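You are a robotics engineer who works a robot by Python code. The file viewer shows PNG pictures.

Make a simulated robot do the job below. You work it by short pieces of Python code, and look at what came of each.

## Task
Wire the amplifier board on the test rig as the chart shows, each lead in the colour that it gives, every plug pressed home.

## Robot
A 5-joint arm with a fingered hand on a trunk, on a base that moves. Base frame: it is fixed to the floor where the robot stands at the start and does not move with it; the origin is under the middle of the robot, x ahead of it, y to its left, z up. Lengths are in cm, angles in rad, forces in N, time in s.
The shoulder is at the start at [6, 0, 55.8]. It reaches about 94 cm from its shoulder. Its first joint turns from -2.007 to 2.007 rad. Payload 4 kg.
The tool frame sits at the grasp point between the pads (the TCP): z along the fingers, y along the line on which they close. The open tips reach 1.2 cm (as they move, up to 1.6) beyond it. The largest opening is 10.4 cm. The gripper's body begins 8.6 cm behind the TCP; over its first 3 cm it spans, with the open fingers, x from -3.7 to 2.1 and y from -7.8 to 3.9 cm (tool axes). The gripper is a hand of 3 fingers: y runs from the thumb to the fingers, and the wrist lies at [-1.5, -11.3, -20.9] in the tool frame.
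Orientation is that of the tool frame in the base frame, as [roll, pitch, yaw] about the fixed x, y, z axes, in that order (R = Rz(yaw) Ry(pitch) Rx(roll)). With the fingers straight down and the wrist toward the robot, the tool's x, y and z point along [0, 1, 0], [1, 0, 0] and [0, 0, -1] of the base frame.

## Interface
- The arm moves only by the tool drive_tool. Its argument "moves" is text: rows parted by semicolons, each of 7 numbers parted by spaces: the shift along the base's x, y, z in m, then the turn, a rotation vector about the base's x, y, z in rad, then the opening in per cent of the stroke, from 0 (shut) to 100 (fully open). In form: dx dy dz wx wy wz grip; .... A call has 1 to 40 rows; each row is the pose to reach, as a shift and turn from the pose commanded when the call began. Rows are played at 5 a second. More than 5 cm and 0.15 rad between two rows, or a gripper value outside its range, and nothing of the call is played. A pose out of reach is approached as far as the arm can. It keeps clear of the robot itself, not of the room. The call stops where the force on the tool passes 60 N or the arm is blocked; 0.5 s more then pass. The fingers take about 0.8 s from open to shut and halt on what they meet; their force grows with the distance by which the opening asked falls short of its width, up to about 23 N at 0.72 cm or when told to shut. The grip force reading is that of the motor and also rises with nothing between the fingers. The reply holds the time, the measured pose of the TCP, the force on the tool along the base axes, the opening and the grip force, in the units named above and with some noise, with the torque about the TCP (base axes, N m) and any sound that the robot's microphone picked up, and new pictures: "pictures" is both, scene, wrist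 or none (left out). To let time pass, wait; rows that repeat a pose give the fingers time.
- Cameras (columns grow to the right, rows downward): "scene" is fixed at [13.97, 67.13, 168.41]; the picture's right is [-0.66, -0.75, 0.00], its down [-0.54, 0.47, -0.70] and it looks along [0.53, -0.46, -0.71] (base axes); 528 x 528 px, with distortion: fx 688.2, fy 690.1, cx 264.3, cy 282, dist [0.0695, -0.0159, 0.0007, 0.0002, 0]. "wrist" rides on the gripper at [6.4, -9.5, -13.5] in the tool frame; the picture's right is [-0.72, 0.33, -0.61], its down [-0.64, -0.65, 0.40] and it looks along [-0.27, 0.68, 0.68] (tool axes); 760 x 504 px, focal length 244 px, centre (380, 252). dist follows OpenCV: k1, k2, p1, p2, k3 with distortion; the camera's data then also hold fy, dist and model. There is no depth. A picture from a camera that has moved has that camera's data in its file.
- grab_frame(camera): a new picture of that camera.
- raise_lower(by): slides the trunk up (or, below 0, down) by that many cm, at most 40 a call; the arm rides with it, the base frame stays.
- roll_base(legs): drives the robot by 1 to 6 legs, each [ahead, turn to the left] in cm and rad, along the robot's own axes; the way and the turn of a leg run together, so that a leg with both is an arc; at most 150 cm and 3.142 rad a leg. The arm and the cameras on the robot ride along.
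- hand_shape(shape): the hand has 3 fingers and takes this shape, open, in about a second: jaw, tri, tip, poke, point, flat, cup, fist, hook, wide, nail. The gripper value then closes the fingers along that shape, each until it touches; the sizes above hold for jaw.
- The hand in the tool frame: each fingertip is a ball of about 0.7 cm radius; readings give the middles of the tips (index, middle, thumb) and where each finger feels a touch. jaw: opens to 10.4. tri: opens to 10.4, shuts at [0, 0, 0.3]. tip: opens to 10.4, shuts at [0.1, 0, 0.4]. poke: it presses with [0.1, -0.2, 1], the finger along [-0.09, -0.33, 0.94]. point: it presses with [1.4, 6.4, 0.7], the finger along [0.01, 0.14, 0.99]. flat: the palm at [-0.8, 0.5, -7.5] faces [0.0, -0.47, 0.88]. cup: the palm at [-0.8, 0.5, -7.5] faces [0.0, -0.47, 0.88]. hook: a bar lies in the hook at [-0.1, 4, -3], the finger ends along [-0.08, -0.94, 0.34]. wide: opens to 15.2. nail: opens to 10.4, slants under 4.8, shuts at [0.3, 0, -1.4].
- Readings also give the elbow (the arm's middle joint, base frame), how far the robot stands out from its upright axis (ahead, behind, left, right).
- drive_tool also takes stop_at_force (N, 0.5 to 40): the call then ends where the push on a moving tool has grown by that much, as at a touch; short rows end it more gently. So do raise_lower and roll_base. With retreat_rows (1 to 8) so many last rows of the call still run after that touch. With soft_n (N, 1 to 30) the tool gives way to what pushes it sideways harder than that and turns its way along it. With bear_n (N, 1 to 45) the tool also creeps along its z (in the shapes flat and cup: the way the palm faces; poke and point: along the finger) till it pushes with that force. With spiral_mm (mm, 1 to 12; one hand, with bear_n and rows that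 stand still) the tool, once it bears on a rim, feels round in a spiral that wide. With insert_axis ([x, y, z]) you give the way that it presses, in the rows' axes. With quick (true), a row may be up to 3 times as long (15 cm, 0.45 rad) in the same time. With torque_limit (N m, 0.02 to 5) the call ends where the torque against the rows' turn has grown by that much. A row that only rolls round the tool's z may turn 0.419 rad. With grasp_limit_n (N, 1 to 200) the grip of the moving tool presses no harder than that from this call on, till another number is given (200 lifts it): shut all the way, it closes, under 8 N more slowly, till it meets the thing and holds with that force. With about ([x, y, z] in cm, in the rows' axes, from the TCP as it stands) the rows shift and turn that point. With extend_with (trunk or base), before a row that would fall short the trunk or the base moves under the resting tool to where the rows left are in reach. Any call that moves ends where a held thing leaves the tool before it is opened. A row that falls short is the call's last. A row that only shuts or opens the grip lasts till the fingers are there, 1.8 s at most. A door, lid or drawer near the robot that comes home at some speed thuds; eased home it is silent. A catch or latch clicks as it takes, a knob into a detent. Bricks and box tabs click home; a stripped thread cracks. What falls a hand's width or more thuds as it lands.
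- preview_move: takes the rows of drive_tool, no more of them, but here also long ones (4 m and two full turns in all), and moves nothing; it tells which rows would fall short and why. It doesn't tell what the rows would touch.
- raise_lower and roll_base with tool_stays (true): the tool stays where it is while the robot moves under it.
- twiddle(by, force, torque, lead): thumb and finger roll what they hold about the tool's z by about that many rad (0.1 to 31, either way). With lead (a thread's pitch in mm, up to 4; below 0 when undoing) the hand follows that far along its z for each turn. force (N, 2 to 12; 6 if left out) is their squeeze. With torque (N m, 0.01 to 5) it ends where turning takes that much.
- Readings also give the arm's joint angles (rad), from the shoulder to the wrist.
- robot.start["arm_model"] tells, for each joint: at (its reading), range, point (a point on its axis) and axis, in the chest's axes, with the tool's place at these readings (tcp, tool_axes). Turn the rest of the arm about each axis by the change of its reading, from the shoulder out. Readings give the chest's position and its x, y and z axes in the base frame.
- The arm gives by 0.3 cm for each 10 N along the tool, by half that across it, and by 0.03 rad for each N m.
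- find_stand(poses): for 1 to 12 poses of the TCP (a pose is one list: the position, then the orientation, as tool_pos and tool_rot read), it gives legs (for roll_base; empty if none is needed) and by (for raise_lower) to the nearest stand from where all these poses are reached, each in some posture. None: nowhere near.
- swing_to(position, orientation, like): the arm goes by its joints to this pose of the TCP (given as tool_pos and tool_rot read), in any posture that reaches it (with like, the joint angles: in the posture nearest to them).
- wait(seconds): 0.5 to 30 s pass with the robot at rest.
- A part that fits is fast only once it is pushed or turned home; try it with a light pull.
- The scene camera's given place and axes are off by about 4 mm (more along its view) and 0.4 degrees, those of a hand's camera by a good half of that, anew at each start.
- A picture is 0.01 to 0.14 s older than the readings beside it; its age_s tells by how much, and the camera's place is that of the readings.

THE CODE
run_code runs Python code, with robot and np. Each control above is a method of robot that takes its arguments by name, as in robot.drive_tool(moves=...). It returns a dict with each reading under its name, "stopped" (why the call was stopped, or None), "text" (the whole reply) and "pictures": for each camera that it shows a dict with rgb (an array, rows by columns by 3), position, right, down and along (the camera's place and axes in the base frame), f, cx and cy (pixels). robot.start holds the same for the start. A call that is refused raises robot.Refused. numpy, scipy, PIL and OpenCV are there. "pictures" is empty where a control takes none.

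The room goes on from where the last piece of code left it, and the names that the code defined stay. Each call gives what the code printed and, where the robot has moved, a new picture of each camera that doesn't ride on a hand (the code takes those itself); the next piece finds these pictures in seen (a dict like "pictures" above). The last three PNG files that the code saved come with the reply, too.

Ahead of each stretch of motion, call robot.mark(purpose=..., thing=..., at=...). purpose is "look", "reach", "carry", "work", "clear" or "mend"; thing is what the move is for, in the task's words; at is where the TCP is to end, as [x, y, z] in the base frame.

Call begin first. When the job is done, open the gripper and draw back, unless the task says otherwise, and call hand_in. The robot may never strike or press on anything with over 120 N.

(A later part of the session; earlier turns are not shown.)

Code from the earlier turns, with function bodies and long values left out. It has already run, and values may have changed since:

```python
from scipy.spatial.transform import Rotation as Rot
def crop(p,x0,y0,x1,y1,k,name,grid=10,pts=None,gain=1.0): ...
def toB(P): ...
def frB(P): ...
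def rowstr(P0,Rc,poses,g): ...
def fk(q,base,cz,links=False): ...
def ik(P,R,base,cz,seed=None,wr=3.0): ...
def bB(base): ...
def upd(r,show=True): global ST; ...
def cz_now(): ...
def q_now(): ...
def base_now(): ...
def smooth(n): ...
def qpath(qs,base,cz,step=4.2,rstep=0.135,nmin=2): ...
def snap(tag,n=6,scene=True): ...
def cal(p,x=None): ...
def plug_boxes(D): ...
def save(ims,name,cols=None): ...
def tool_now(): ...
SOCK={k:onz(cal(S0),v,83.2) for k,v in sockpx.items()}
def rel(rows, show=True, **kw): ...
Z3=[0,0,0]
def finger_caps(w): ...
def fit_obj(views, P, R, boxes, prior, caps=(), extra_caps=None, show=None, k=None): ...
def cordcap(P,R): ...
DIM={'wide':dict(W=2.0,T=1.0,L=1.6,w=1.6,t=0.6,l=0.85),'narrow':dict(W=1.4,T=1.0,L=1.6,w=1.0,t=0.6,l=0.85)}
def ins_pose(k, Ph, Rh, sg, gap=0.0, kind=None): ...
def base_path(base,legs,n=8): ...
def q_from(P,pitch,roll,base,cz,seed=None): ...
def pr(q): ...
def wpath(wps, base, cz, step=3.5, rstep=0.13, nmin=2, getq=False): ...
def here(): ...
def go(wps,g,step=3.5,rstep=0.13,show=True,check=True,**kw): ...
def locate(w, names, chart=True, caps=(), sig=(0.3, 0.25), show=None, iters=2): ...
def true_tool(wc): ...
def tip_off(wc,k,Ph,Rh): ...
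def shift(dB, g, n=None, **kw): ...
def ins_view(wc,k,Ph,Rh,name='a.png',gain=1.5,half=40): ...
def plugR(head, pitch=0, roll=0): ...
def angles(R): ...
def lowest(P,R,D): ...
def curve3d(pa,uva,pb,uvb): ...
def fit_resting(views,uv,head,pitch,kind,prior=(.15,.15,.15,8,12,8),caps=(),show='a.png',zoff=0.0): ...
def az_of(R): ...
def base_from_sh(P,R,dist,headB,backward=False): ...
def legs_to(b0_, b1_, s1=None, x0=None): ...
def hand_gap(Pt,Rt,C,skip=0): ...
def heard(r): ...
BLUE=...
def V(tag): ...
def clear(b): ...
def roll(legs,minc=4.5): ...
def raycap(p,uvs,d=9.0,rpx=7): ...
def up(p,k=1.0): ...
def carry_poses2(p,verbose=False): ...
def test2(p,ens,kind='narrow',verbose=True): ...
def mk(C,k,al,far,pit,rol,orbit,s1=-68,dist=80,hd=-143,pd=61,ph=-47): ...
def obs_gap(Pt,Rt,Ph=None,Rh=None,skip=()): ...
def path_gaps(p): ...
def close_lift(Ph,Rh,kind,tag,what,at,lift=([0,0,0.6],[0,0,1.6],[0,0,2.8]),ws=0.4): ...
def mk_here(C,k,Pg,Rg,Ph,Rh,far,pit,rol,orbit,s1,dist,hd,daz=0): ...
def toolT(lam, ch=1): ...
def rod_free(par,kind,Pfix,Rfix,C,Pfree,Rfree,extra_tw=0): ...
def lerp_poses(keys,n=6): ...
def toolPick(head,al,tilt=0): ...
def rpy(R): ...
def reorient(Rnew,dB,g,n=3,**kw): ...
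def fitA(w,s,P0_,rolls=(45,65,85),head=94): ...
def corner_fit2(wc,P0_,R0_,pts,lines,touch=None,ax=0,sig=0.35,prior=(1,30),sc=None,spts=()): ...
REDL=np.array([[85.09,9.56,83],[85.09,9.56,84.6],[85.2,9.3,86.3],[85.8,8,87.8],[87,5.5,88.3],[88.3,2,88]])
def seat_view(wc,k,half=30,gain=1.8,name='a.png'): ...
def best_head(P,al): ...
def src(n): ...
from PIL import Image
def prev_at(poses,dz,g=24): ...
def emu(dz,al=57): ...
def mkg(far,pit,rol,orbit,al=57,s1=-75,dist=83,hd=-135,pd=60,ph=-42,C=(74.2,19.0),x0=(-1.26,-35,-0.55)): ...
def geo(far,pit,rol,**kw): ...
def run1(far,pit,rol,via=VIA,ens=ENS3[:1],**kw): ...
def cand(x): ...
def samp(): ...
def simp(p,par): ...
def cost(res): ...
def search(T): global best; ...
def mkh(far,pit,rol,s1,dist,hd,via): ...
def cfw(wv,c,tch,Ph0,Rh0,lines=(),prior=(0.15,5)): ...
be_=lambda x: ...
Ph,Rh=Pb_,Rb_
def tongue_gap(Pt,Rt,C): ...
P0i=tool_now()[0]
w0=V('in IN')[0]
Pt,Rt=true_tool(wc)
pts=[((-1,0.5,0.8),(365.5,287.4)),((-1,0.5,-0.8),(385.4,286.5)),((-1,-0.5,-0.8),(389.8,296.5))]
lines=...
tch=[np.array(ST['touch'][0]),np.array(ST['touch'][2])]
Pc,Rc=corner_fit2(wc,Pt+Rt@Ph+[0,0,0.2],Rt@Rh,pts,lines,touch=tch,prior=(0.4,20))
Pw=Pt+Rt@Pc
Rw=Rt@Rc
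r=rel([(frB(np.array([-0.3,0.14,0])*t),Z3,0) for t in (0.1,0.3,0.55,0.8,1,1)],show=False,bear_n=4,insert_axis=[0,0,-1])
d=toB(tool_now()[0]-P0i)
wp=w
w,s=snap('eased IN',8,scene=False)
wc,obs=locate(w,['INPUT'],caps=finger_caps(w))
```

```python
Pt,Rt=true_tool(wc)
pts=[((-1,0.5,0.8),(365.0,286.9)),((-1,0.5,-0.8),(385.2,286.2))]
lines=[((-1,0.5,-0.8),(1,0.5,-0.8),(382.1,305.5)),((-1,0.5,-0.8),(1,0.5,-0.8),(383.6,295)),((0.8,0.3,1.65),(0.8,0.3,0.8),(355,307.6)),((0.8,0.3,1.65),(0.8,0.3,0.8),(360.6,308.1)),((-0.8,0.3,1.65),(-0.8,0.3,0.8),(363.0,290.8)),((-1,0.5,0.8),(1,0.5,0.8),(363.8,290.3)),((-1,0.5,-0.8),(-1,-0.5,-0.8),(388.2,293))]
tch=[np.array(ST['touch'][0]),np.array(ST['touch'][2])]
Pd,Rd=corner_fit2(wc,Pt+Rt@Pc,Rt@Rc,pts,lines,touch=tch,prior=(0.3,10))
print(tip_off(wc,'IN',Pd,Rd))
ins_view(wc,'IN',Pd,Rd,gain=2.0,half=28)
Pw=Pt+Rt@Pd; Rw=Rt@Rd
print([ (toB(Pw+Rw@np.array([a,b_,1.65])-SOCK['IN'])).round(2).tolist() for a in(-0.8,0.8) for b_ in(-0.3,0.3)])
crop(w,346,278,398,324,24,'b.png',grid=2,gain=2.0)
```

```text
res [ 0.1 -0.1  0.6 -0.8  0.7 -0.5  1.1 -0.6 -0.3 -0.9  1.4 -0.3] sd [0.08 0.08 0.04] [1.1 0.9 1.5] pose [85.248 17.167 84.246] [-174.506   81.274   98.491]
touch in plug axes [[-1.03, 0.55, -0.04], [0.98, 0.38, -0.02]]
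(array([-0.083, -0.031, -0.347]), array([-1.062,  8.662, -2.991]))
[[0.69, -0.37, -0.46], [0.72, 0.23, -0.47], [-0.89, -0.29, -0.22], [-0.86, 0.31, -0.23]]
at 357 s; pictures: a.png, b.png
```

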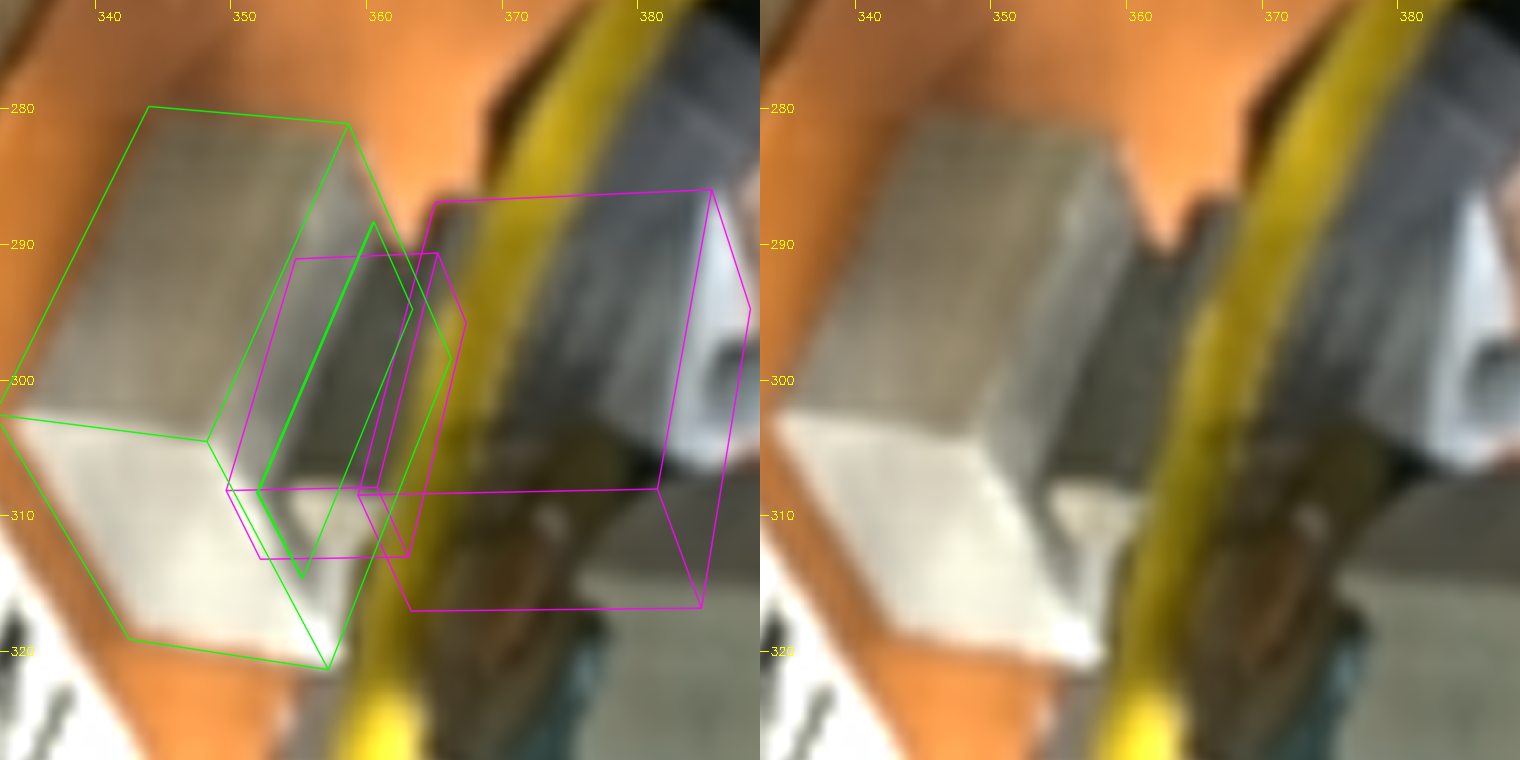

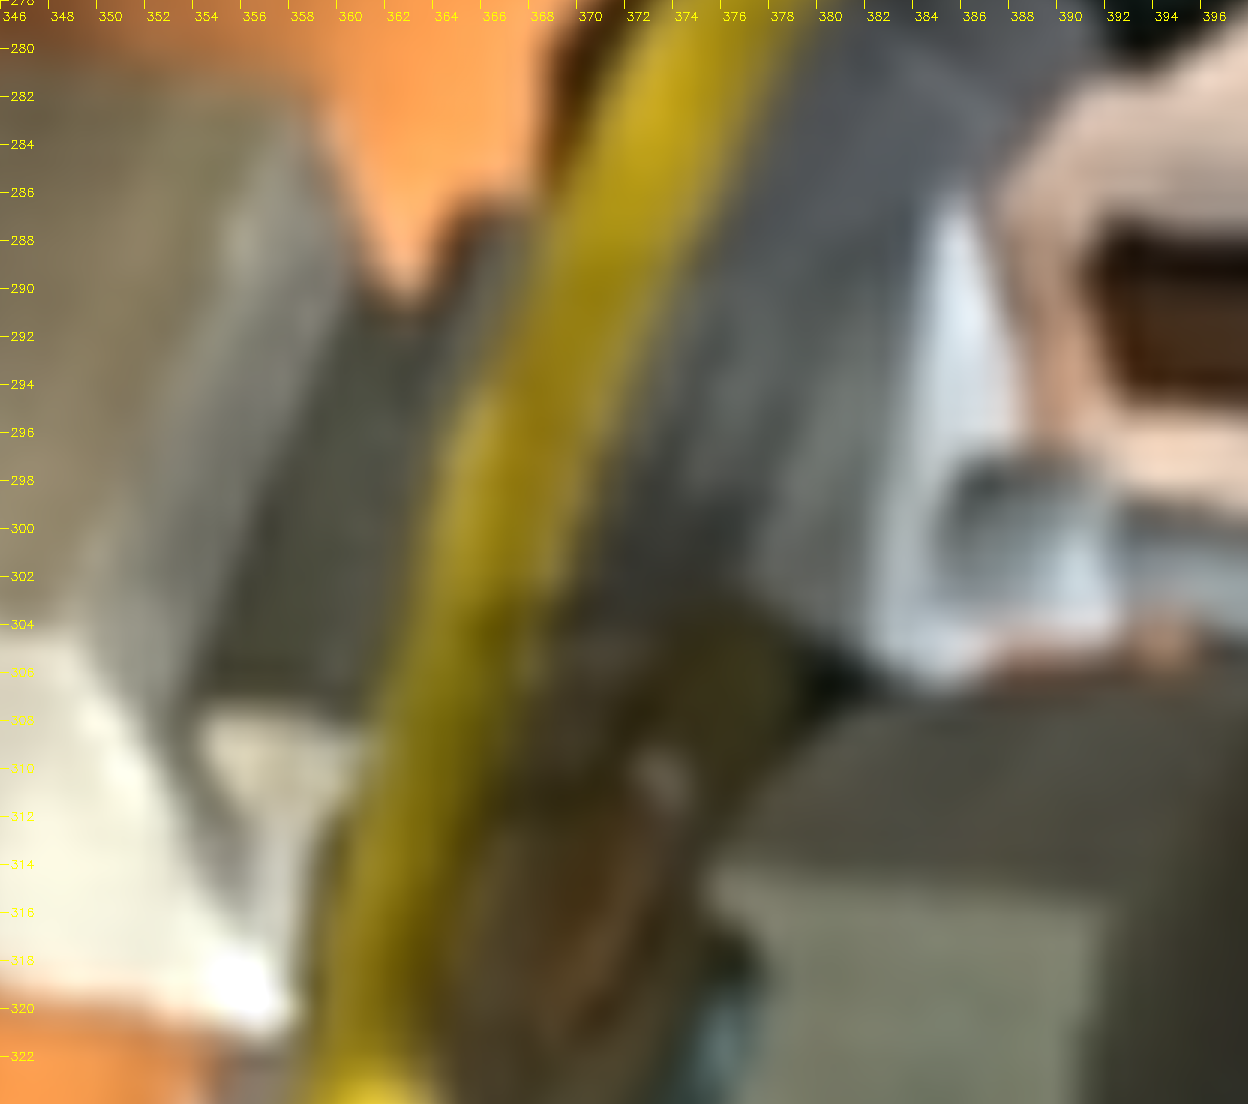

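```python
b=base_now(); cz=cz_now(); h=here()
Ql=np.array([0,0.45,-0.03]); Qt=Pd+Rd@Ql; Qnow=Pt+Rt@Qt
Qstar=SOCK['IN']+frB([0,0.43,1.65-0.35+0.03])
q1=q_from(h[0],h[1],h[2],b,cz,q_now()); p1,R1_=fk(q1,b,cz); rows=[]
for t in smooth(5):
    dp=-np.radians(10.0)*t; dP=np.zeros(3)
    for it in range(2):
        q2=q_from(h[0]+dP,h[1]+dp,h[2],b,cz,q_now()); p2,R2_=fk(q2,b,cz); dR=R2_@R1_.T
        dP=(Qnow+(Qstar+frB([0.13,0,0])-Qnow)*t)-dR@Rt@Qt-Pt
    rows.append((dP,Rot.from_matrix(dR).as_rotvec(),0))
print(toB(Qnow-SOCK['IN']),toB(rows[-1][0]),np.degrees(toB(rows[-1][1])),q2.round(2),{k:round(v,1) for k,v in obs_gap(Pt+rows[-1][0]-[0,0,0.6],dR@Rt).items()})
r=rel(rows+[rows[-1]],show=False,bear_n=4,insert_axis=[0,0,-1])
d=toB(tool_now()[0]-P0i); print(d,toB(r['force']),heard(r),r['stopped'],r['width'],r['gripper_force'],ST.get('touch'),ST['fingertips'])
wp=w
w,s=snap('straight IN',8,scene=False)
wc,obs=locate(w,['INPUT'],caps=finger_caps(w)); print(tip_off(wc,'IN',Pd,Rd))
seat_view(wc,'IN',name='a.png')
crop(w,346,278,398,324,24,'b.png',grid=2,gain=2.0)
```

```text
[0.194 0.442 1.303] [-0.086  0.007 -0.026] [-6.357 -7.719 -0.036] [-1.69  1.37  1.09 -0.39 -0.86] {'printer': 8.1, 'label': 8.1, 'trafo': 3.3, 'spare': 6.9, 'caps': 2.5, 'sink': 6.6, 'inputb': 2.7}
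[-0.351 -0.098 -1.073] [1.666 1.44  2.9  ] [] None 1.2 23.1 [[0.01, 1.3, 0.37], None, [-0.22, -0.71, 0.24]] [[0.08, 1.45, 0.33], [-0.77, -0.25, -5.78], [-0.27, -1.19, 0.2]]
view shift (bench) [ 0.193  0.018 -0.062] turn [ 0.164  0.086 -0.041] res {'s_INPUT': [-0.1, -0.0], 'c_RIG': [-0.0, -0.0], 'c_yl': [-0.2, -0.0], 'c_IN': [0.1, 0.1], 'c_inp': [0.0, -0.0], 'c_grey': [0.2, 0.0]}
(array([-0.058, -0.064, -0.382]), array([-7.187,  1.15 , -3.316]))
at 359 s; pictures: scene, a.png, b.png
```

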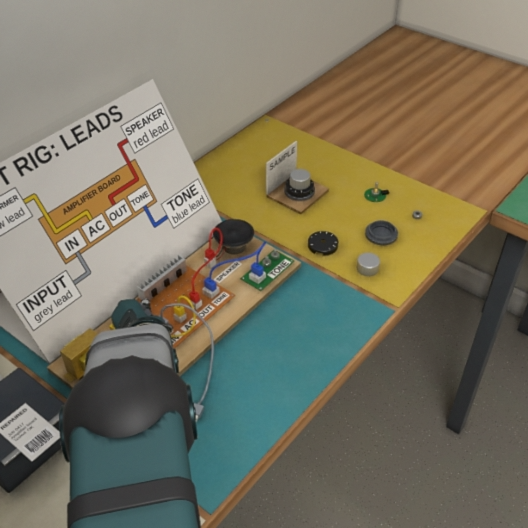

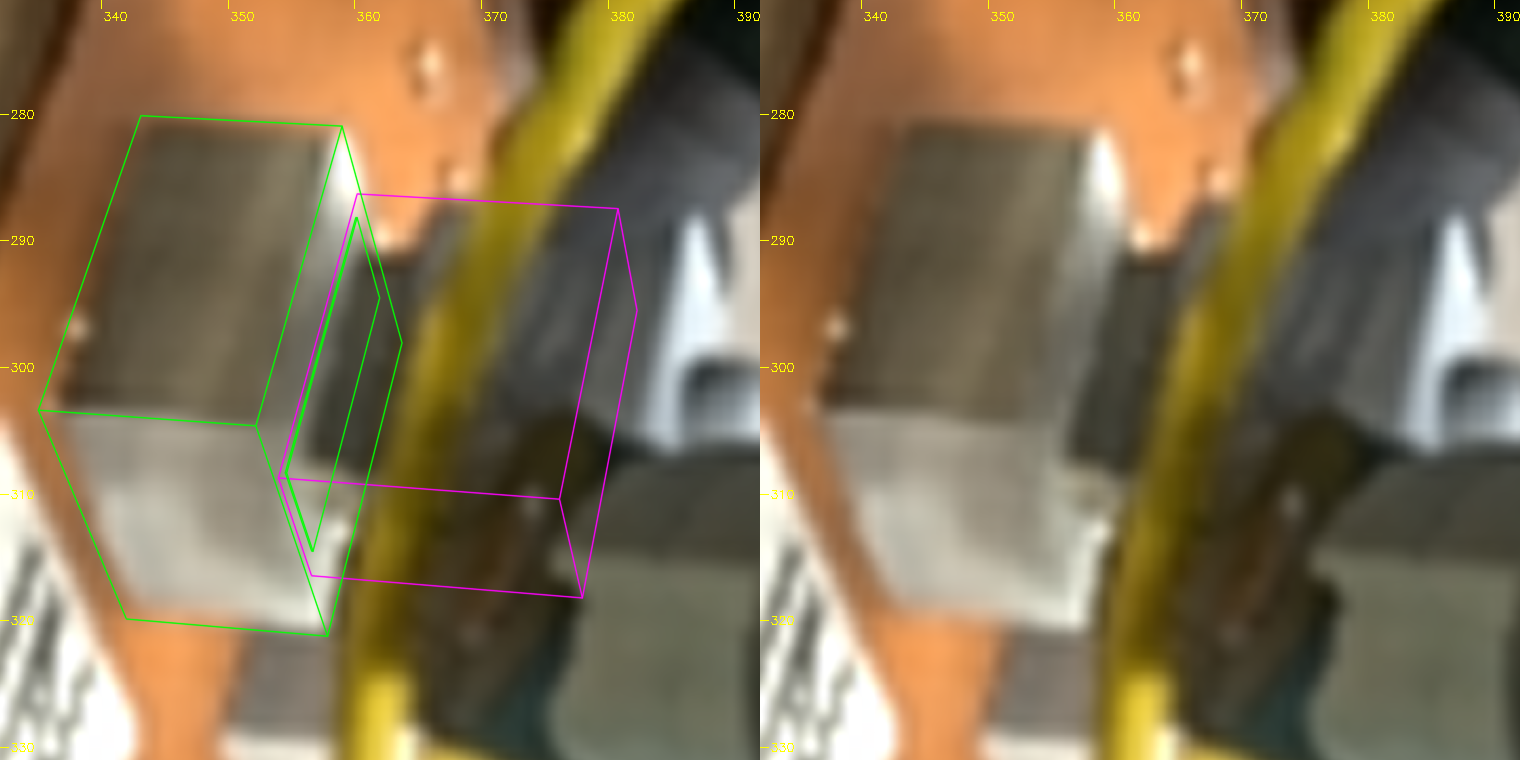

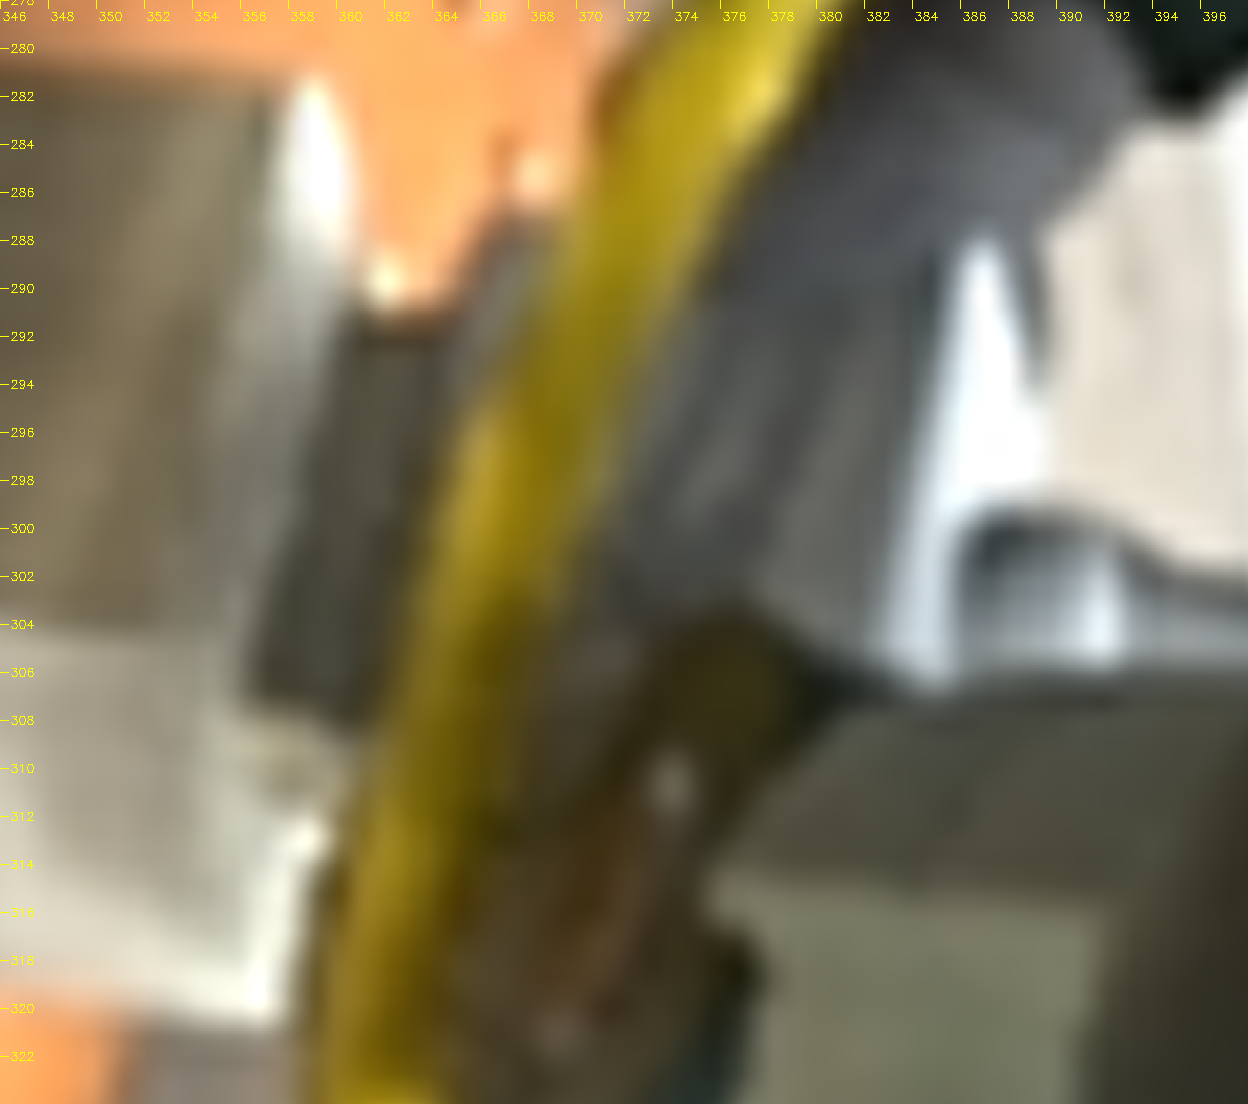

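```python
P1i=tool_now()[0]
robot.mark(purpose='work',thing='grey plug into the IN socket',at=[float(x) for x in P1i-[0,0,0.5]])
ax=frB([-0.01,-0.02,-1.0]); ax/=np.linalg.norm(ax)
r=rel([(Z3,Z3,0)]*8,show=False,bear_n=20,insert_axis=[float(x) for x in ax]); hs=heard(r)
d=toB(tool_now()[0]-P1i); print(d,toB(r['force']),hs,r['stopped'],r['width'],r['gripper_force'],ST.get('touch'),ST['fingertips'])
w,s=snap('pressed IN2',8,scene=False)
wc,obs=locate(w,['INPUT'],caps=finger_caps(w))
seat_view(wc,'IN'); print(tip_off(wc,'IN',Pd,Rd))
```

```text
[ 0.068  0.115 -0.868] [ 0.674  3.943 17.5  ] ['heard: snap'] None 1.2 22.9 [[0.06, 1.26, 0.47], None, [-0.49, -0.7, 0.22]] [[0.01, 1.59, 0.43], [-0.77, -0.25, -5.78], [-0.64, -1.14, 0.18]]
view shift (bench) [ 0.147 -0.111 -0.022] turn [ 0.22  -0.003 -0.132] res {'s_INPUT': [-0.1, -0.0], 'c_RIG': [-0.0, -0.0], 'c_yl': [-0.1, -0.0], 'c_IN': [0.1, 0.1], 'c_inp': [0.0, 0.0], 'c_grey': [0.1, 0.0]}
(array([-0.032, -0.107, -1.179]), array([-7.703,  0.608, -3.45 ]))
at 361 s; pictures: scene, a.png
```

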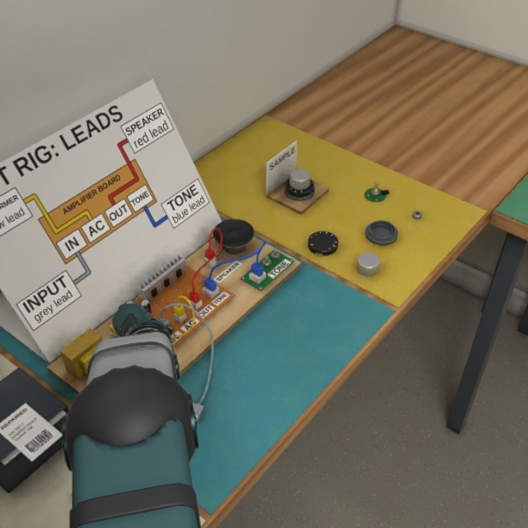

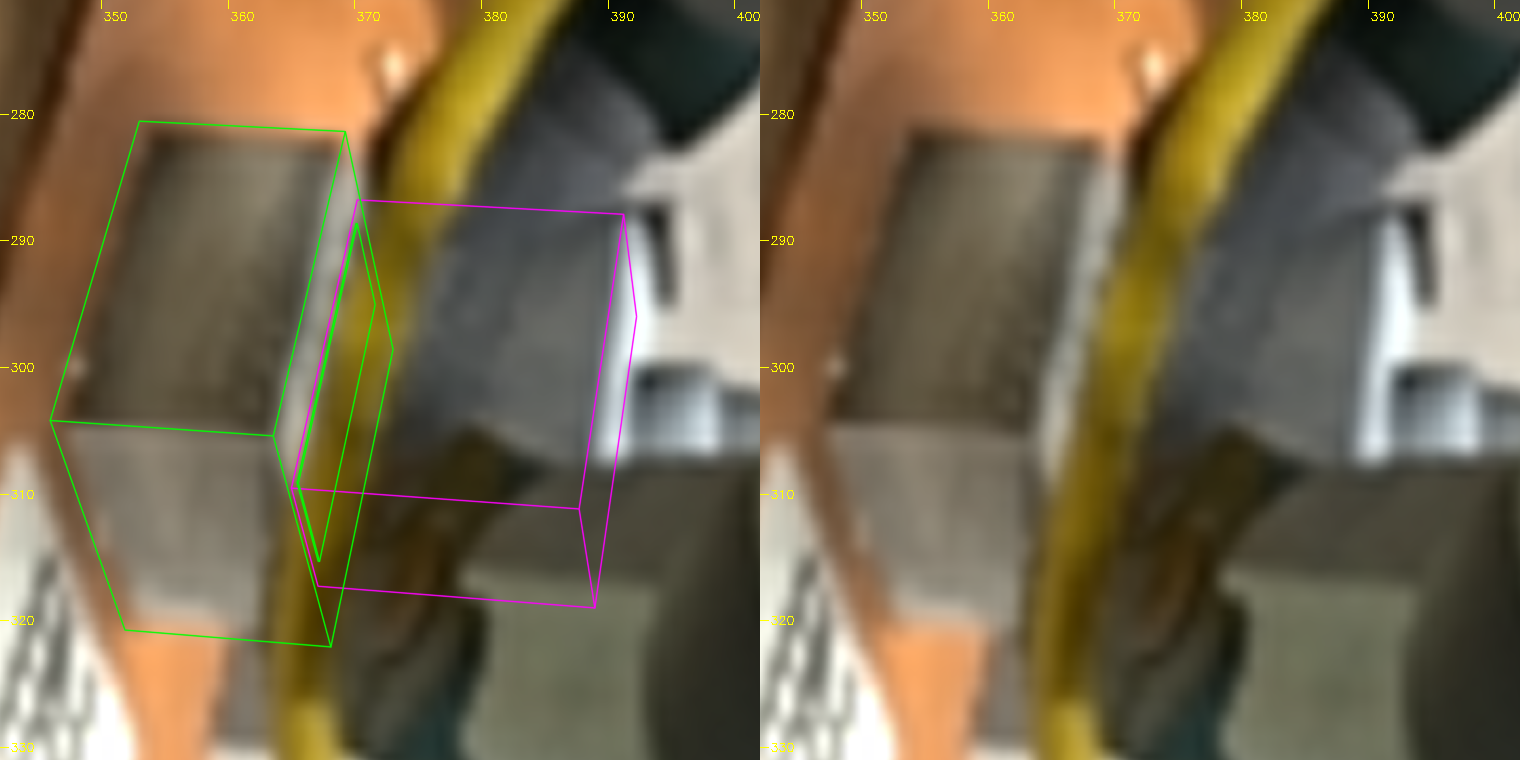

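```python
r=rel([(Z3,Z3,0)]*5,show=False,bear_n=2.5,insert_axis=[0,0,1])
d=toB(tool_now()[0]-P1i); print('pulled',d,toB(r['force']),heard(r),r['stopped'])
robot.mark(purpose='clear',thing='grey plug in the IN socket',at=[float(x) for x in tool_now()[0]+frB([-1.5,5.5,6.5])])
r=rel([(Z3,Z3,31)],show=False); print(ST['width'],ST['force'],ST.get('touch'))
r=shift(np.array([[0,0.3,0.8],[-0.1,1.0,2.0],[-0.4,2.2,3.6],[-0.9,3.8,5.2],[-1.5,5.5,6.5]]),31,show=False,stop_at_force=4); print(r['stopped'],ST['force'],ST.get('touch'),heard(r),toB(tool_now()[0]))
w,s=snap('after IN',8)
wc,obs=locate(w,['INPUT'],caps=finger_caps(w))
seat_view(wc,'IN',half=26,gain=1.6)
Image.fromarray(up(w,1.5)).save('b.png')
crop(s,120,270,260,450,6,'c.png',grid=10,gain=1.3)
```

```text
pulled [-0.008  0.064 -0.455] [ 3.132 -1.854 -3.   ] [] None
3.45 [0.8, 0.0, -0.2] None
None [0.5, -0.1, 0.1] None [] [83.323 23.61  90.513]
view shift (bench) [ 0.156 -0.235  0.023] turn [ 0.175 -0.1    0.031] res {'s_INPUT': [-0.0, -0.0], 'c_yl': [-0.2, 0.0], 'c_IN': [0.1, 0.1], 'c_inp': [-0.0, -0.1], 'c_grey': [0.0, 0.0], 'c_blue': [0.1, -0.0]}
at 368 s; pictures: scene, a.png, b.png, c.png
```

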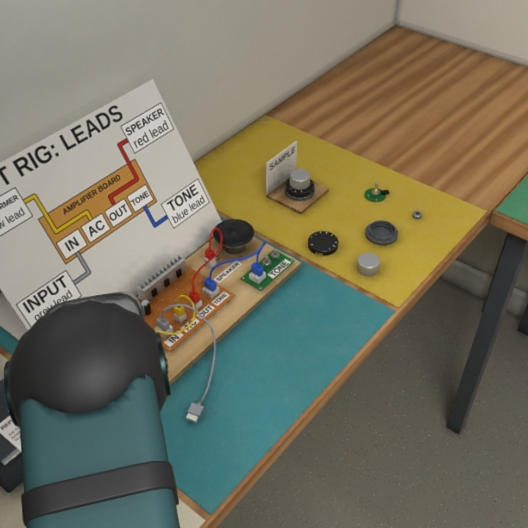

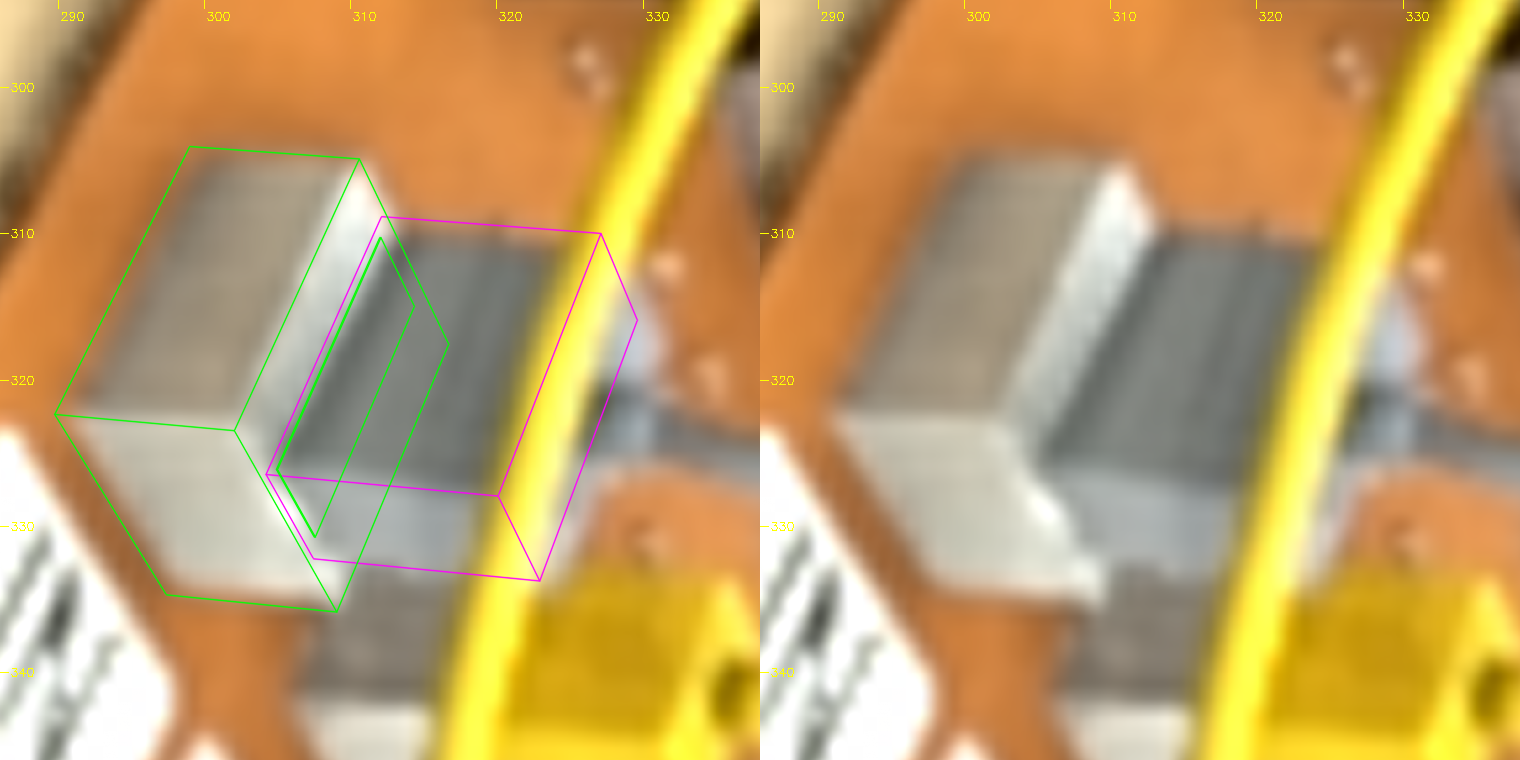

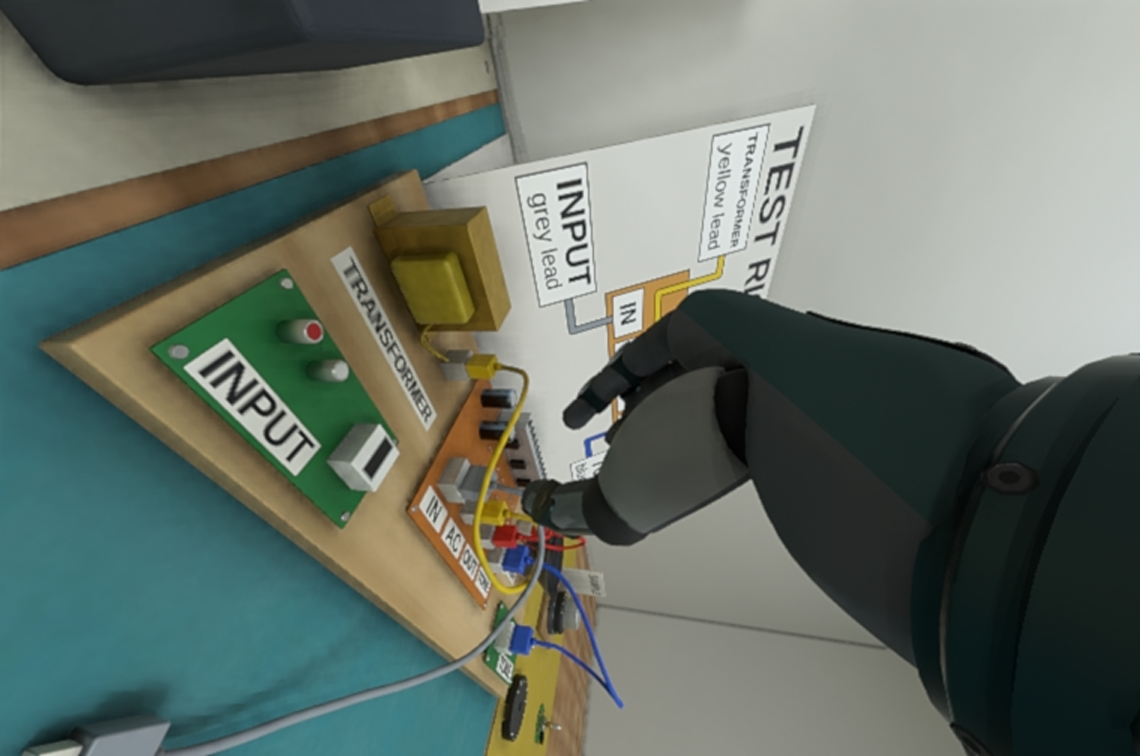

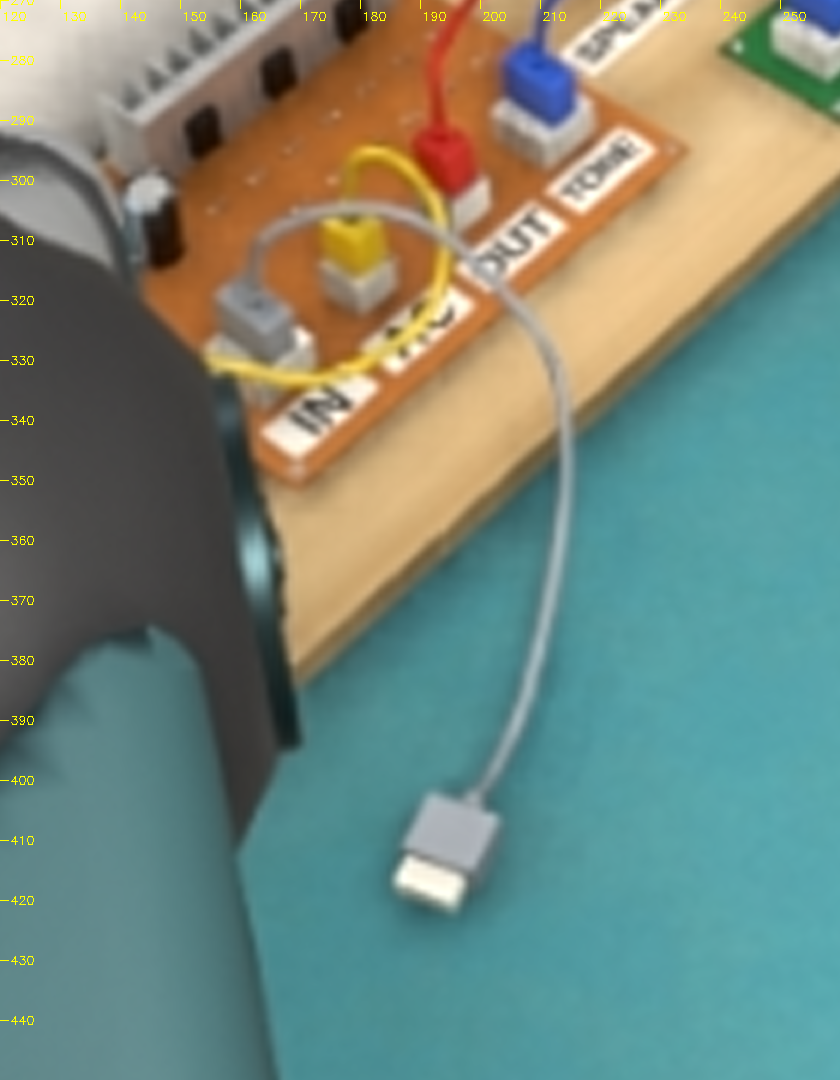

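```python
sc=cal(s)
PF,RF=fit_resting([(sc,1)],(194.5,409),105,12,'wide',prior=(.3,.3,.3,10,12,8),show='a.png')
o=fit_obj([(sc,1),(wc,0.5)],PF,RF,plug_boxes(DIM['wide']),(.15,.15,.15,6,6,6),extra_caps=cordcap,k=600,show='a.png'); print(toB(o[0]),angles(o[1]),o[3],o[4],lowest(o[0],o[1],DIM['wide']))
crop(w,90,300,420,504,4,'b.png',grid=10,gain=1.5)
```

```text
[71.121 24.507 80.617] [105.063   8.642   0.128] lowest 80.0 sd [0.047 0.119 0.052 2.016 1.086 2.094] [7.0]
[71.166 24.494 80.698] [107.269  10.713   0.116] [0.007 0.015 0.009 0.464 0.263 0.471] [8.1, 9.0] 80.05607252697368
at 368 s; pictures: a.png, b.png
```

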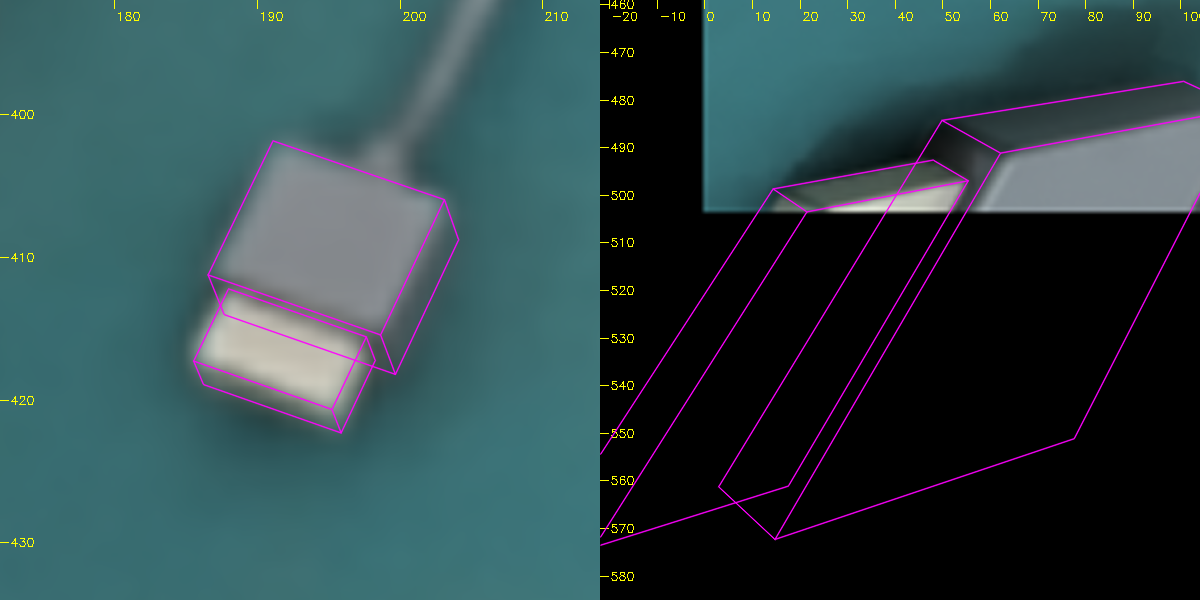

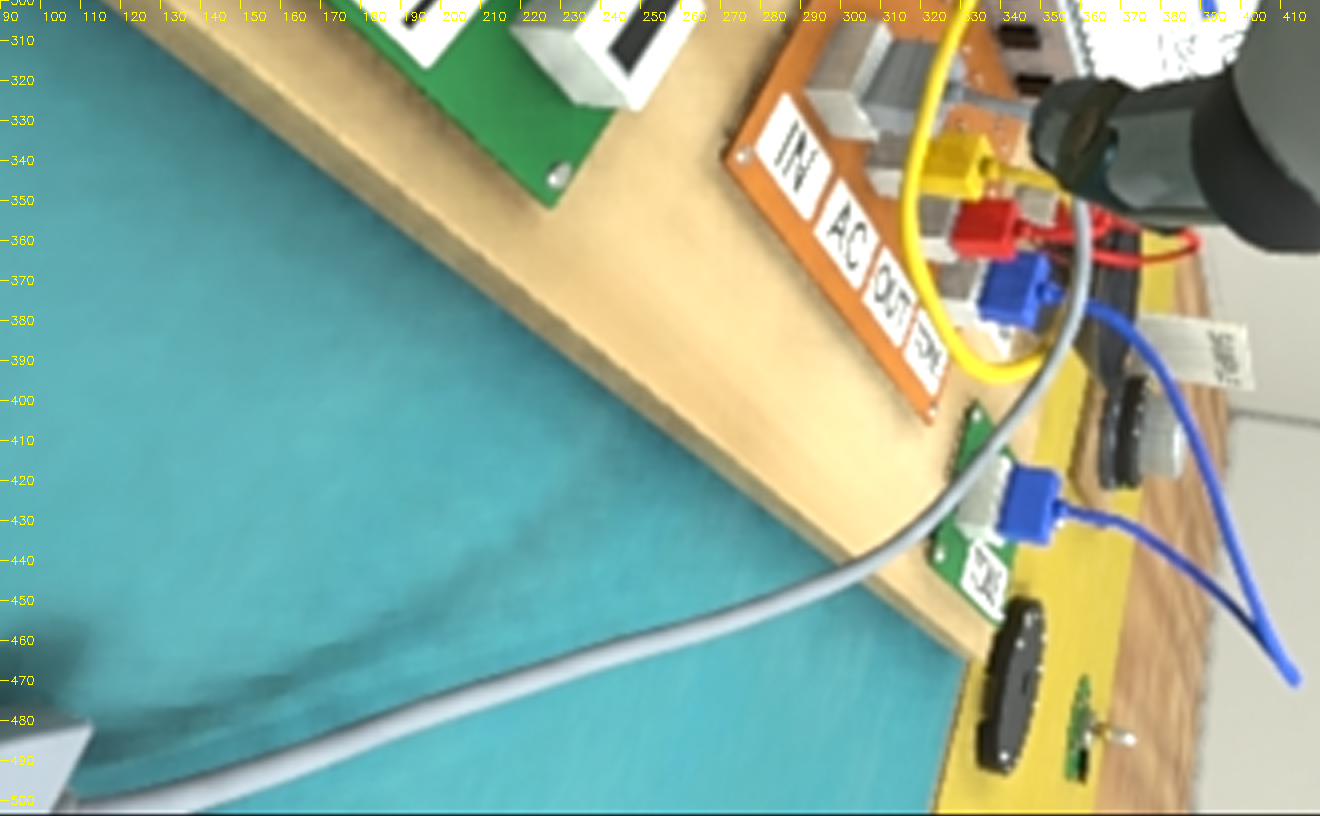

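```python
PF=frB([71.15,24.5,80.65]); RF=plugR(np.radians(106.5),np.radians(10))
sA=[(199.5,402),(205,392),(209.5,380),(212.5,367),(214.3,354),(214.2,342),(212,330),(206.5,320.5),(199,313),(191,307.5),(182,304.7),(173,305)]
wA=[(108,501),(130,499),(160,489),(200,476),(240,463),(280,451),(310,437),(335,414),(350,394),(359,374),(361,355),(357,338),(348,329)]
o1=curve3d(sc,sA,wc,wA)
for x in o1: print(x[0].round(1),round(x[1],2))
sB=[(155,330),(163,332),(172,333),(181,331),(188,326),(193,318),(193.5,310),(191,302)]
wB=[(340,283),(332,300),(324,318),(318.5,340),(317.5,357),(321,374),(329,389),(339,393.5),(350,390),(357,378)]
o2=curve3d(sc,sB,wc,wB)
for x in o2: print(x[0].round(1),round(x[1],2))
```

```text
[71.7 23.  80.6] 0.4
[72.2 21.3 80.9] 0.6
[72.9 19.4 81.3] 0.5
[73.8 17.6 82. ] 0.7
[74.7 16.2 83.1] 0.0
[75.6 15.1 84.4] 0.0
[76.8 14.2 85.6] 0.6
[78.1 13.9 86.6] 0.7
[79.5 14.1 87.5] 0.5
[80.8 14.4 88.2] 0.3
[82.2 15.  88.4] 0.7
[83.2 15.9 88.4] 0.5
[83.7 19.9 85.7] 0.4
[82.5 19.3 85.6] 0.2
[81.1 18.7 85.7] 0.2
[80.  17.8 86.2] 0.0
[80.  16.3 86.1] 0.0
[81.7 13.5 84.3] 0.0
[84.3 10.9 82.2] 0.0
[87.1  8.8 80.6] 0.3
at 368 s; pictures: none, as the robot has not moved
```

```python
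GREY=np.array([[71.4,23.7,80.8],[71.7,22.8,80.9],[72.2,21.3,81.1],[72.9,19.4,81.4],[73.8,17.6,82.1],[74.7,16.2,83.1],[75.6,15.1,84.4],[76.8,14.2,85.6],[78.1,13.9,86.6],[79.5,14.1,87.5],[80.8,14.4,88.2],[82.2,15,88.4],[83.4,15.9,88.2],[84.7,16.9,87],[85.08,17.18,84.6]])
YLOOP=np.array([[90.3,22.7,84.6],[90.0,22.8,86.5],[88.5,22.2,87],[86.2,21,86.3],[83.7,19.9,85.7],[82.5,19.3,85.6],[81.1,18.7,85.7],[80,17.5,86.2],[80,15.6,86.8],[81,13.8,87.3],[83,12.9,87.6],[84.7,13.2,86.6],[85.1,13.3,84.6]])
cz=cz_now()
for aw in (42,45,48,51):
    for hd_ in (106.5,103):
        Rg=toolPick(np.radians(hd_),np.radians(aw)); Pg=PF+RF[:,1]*0.35-RF[:,2]*0.15-Rg@np.array([0.03,0.03,0.35])
        Ph_,Rh_=Rg.T@(PF-Pg),Rg.T@RF; Pi_,Ri_=ins_pose('INPUT',Ph_,Rh_,1)
        print(aw,hd_,'az',np.round(az_of(Rg),1),'z',Pg[2].round(2),'gap',hand_gap(Pg,Rg,GREY[1:]),'stands',[(d_,clear(base_from_sh(Pg,Rg,d_,-32)).min().round(1).item()) for d_ in (50,54,58)],'ins az',np.round(az_of(Ri_),1),[(d_,clear(base_from_sh(Pi_,Ri_,d_,-130)).min().round(1).item()) for d_ in (72,76,80)], min(obs_gap(Pi_-[0,0,.85],Ri_,skip=('inputb',)).values()).__round__(1))
```

```text
42 106.5 az [58.1 36.4] z 81.26 gap (np.float64(1.1), 2) stands [(50, 7.3), (54, 4.4), (58, 1.8)] ins az [-39.3  39. ] [(72, 1.9), (76, 4.7), (80, 7.7)] 2.6
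42 103 az [54.6 36.4] z 81.26 gap (np.float64(1.1), 0) stands [(50, 9.3), (54, 6.8), (58, 4.6)] ins az [-38.2  36.3] [(72, 3.0), (76, 5.8), (80, 8.8)] 2.9
45 106.5 az [59.7 34.4] z 81.25 gap (np.float64(0.8), 5) stands [(50, 6.4), (54, 3.4), (58, 0.6)] ins az [-37.3  40.9] [(72, 3.7), (76, 6.5), (80, 9.5)] 2.7
45 103 az [56.2 34.4] z 81.25 gap (np.float64(0.9), 4) stands [(50, 8.3), (54, 5.6), (58, 3.2)] ins az [-36.2  38.1] [(72, 5.0), (76, 7.7), (80, 10.6)] 3.0
48 106.5 az [61.1 32.3] z 81.23 gap (np.float64(0.6), 5) stands [(50, 5.6), (54, 2.4), (58, -0.5)] ins az [-35.1  42.6] [(72, 5.9), (76, 8.5), (80, 11.4)] 2.8
48 103 az [57.6 32.3] z 81.23 gap (np.float64(0.6), 5) stands [(50, 7.4), (54, 4.5), (58, 2.0)] ins az [-34.   39.8] [(72, 7.1), (76, 9.8), (80, 12.7)] 3.1
51 106.5 az [62.4 30.2] z 81.22 gap (np.float64(0.4), 5) stands [(50, 5.0), (54, 1.7), (58, -1.4)] ins az [-32.8  44.3] [(72, 8.2), (76, 10.8), (80, 13.7)] 2.8
51 103 az [58.9 30.2] z 81.22 gap (np.float64(0.4), 5) stands [(50, 6.6), (54, 3.7), (58, 1.0)] ins az [-31.7  41.4] [(72, 9.4), (76, 12.1), (80, 14.9)] 3.1
at 368 s; pictures: none, as the robot has not moved
```

```python
b=base_now(); AL=np.radians(47); Rg=toolPick(np.radians(104.5),AL); Pg=PF+RF[:,1]*0.35-RF[:,2]*0.15-Rg@np.array([0.03,0.03,0.35])
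for hd_ in (-26,-30,-34,-38):
    bb=base_from_sh(Pg,Rg,51,hd_); print(hd_,bB(bb),clear(bb),ik(Pg,Rg,bb,cz)[0].round(2))
bb=base_from_sh(Pg,Rg,51,-32)
qh=ik(Pg+[0,0,10.5],Rg,bb,cz)[0]; Pq,Rq=fk(qh,b,cz); print(qh,toB(Pq))
for s1 in (25,40,55,70):
    lg=legs_to(b,bb,s1,[0.5,60,1.1]); bp=base_path(b,lg,6)
    g=[obs_gap(*fk(qh,x,cz)) for x in bp]
    print(s1,np.round(lg,2).tolist(),np.min([clear(x) for x in bp],0),[toB(fk(qh,x,cz)[0])[:2].round().astype(int).tolist() for x in bp[::2]],round(min(min(x.values()) for x in g),1),min(hand_gap(*fk(qh,x,cz),C_)[0] for x in bp for C_ in (YLOOP,REDL,BLUE,GREY)))
h=here(); W=[(frB([76,29,92.3]),0.6*h[1]+0.4*pr(qh)[0],0.6*h[2]+0.4*pr(qh)[1]),(Pq,)+pr(qh)]
ps=wpath([h]+W,b,cz); print(len(ps),[round(min(obs_gap(*x).values()),1) for x in ps],min(hand_gap(*x,GREY)[0] for x in ps))
```

```text
-26 [ 42.655 -18.567 -26.   ] [13.259 17.952 66.667  5.607] [-1.48  1.17  2.11 -1.14  1.06]
-30 [ 42.852 -18.197 -30.   ] [12.095 19.035 66.019  5.932] [-1.55  1.17  2.11 -1.14  1.06]
-34 [ 43.074 -17.842 -34.   ] [10.92  20.148 65.646  6.241] [-1.62  1.17  2.11 -1.14  1.06]
-38 [ 43.32  -17.503 -38.   ] [ 9.738 21.287 65.556  6.531] [-1.69  1.17  2.11 -1.14  1.06]
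[-1.582  0.836  2.31  -0.999  1.059] [63.503 35.442 91.737]
25 [[25.0, 0.51], [80.55, 1.31]] [ 6.973 19.588  4.675  6.089] [[64, 35], [64, 36], [64, 36], [65, 36], [65, 31], [67, 27], [71, 24]] 8.3 8.4
40 [[40.0, 0.77], [65.96, 1.05]] [ 6.973 19.588  4.675  6.089] [[64, 35], [64, 35], [64, 34], [64, 34], [65, 30], [68, 27], [71, 24]] 8.4 8.4
55 [[55.0, 1.02], [51.35, 0.8]] [ 6.973 19.588  4.675  6.089] [[64, 35], [63, 34], [64, 33], [64, 32], [66, 29], [68, 26], [71, 24]] 8.4 8.4
70 [[70.0, 1.27], [36.75, 0.55]] [ 6.973 19.588  4.675  6.089] [[64, 35], [63, 34], [63, 32], [65, 30], [66, 28], [69, 26], [71, 24]] 8.4 8.4
19 [5.3, 5.6, 6.2, 6.9, 7.2, 7.5, 7.9, 8.3, 8.8, 9.5, 10.3, 10.0, 9.6, 9.3, 9.0, 8.8, 8.6, 8.5, 8.4] 7.0
at 368 s; pictures: none, as the robot has not moved
```

```python
qg=ik(Pg,Rg,bb,cz)[0]
ps2=qpath([qh,qg],b,cz)
t=robot.preview_move(moves=rowstr(*tool_now(),ps+ps2,31))['text']; print(t[:200])
if 'every row is in reach' in t:
    robot.mark(purpose='reach',thing='free plug of the grey lead',at=[float(x) for x in Pg])
    r=go(W,[31,33],show=False); print(ST['force'],heard(r))
    lg=legs_to(base_now(),bb,55,[1.0,50,0.8]); roll(lg,minc=4)
    w,s=snap('over gB',8); print(toB(tool_now()[0]),ST['width'],clear(base_now()))
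    o=fit_obj([(cal(w),1),(cal(s),0.7)],PF,RF,plug_boxes(DIM['wide']),(.3,.15,.3,5,5,5),caps=finger_caps(w),extra_caps=cordcap,k=600,show='a.png'); print(toB(o[0]),angles(o[1]),o[4],lowest(o[0],o[1],DIM['wide']))
    Image.fromarray(up(w,1.5)).save('b.png')
```

```text
every row is in reach
fingertips at the last pose, as now bent (base frame): [[57.1, 43.2, 81.1], [52.2, 45.2, 84.0], [56.2, 48.0, 81.2]]
rows 19 stopped None off target (bench) [-0.123 -0.209  0.248] [-0.118 -0.031 -0.424]
[-0.6, -0.3, 0.2] []
None base [ 42.794 -18.383 -32.506] planned [ 42.96  -18.017 -32.   ] 3.27 None []
[71.758 23.377 91.865] 3.27 [11.553 19.319 66.193  5.76 ]
[71.13  24.543 80.619] [106.523   6.722  -3.444] [7.7, 7.1] 79.97022347260254
at 379 s; pictures: scene, a.png, b.png
```

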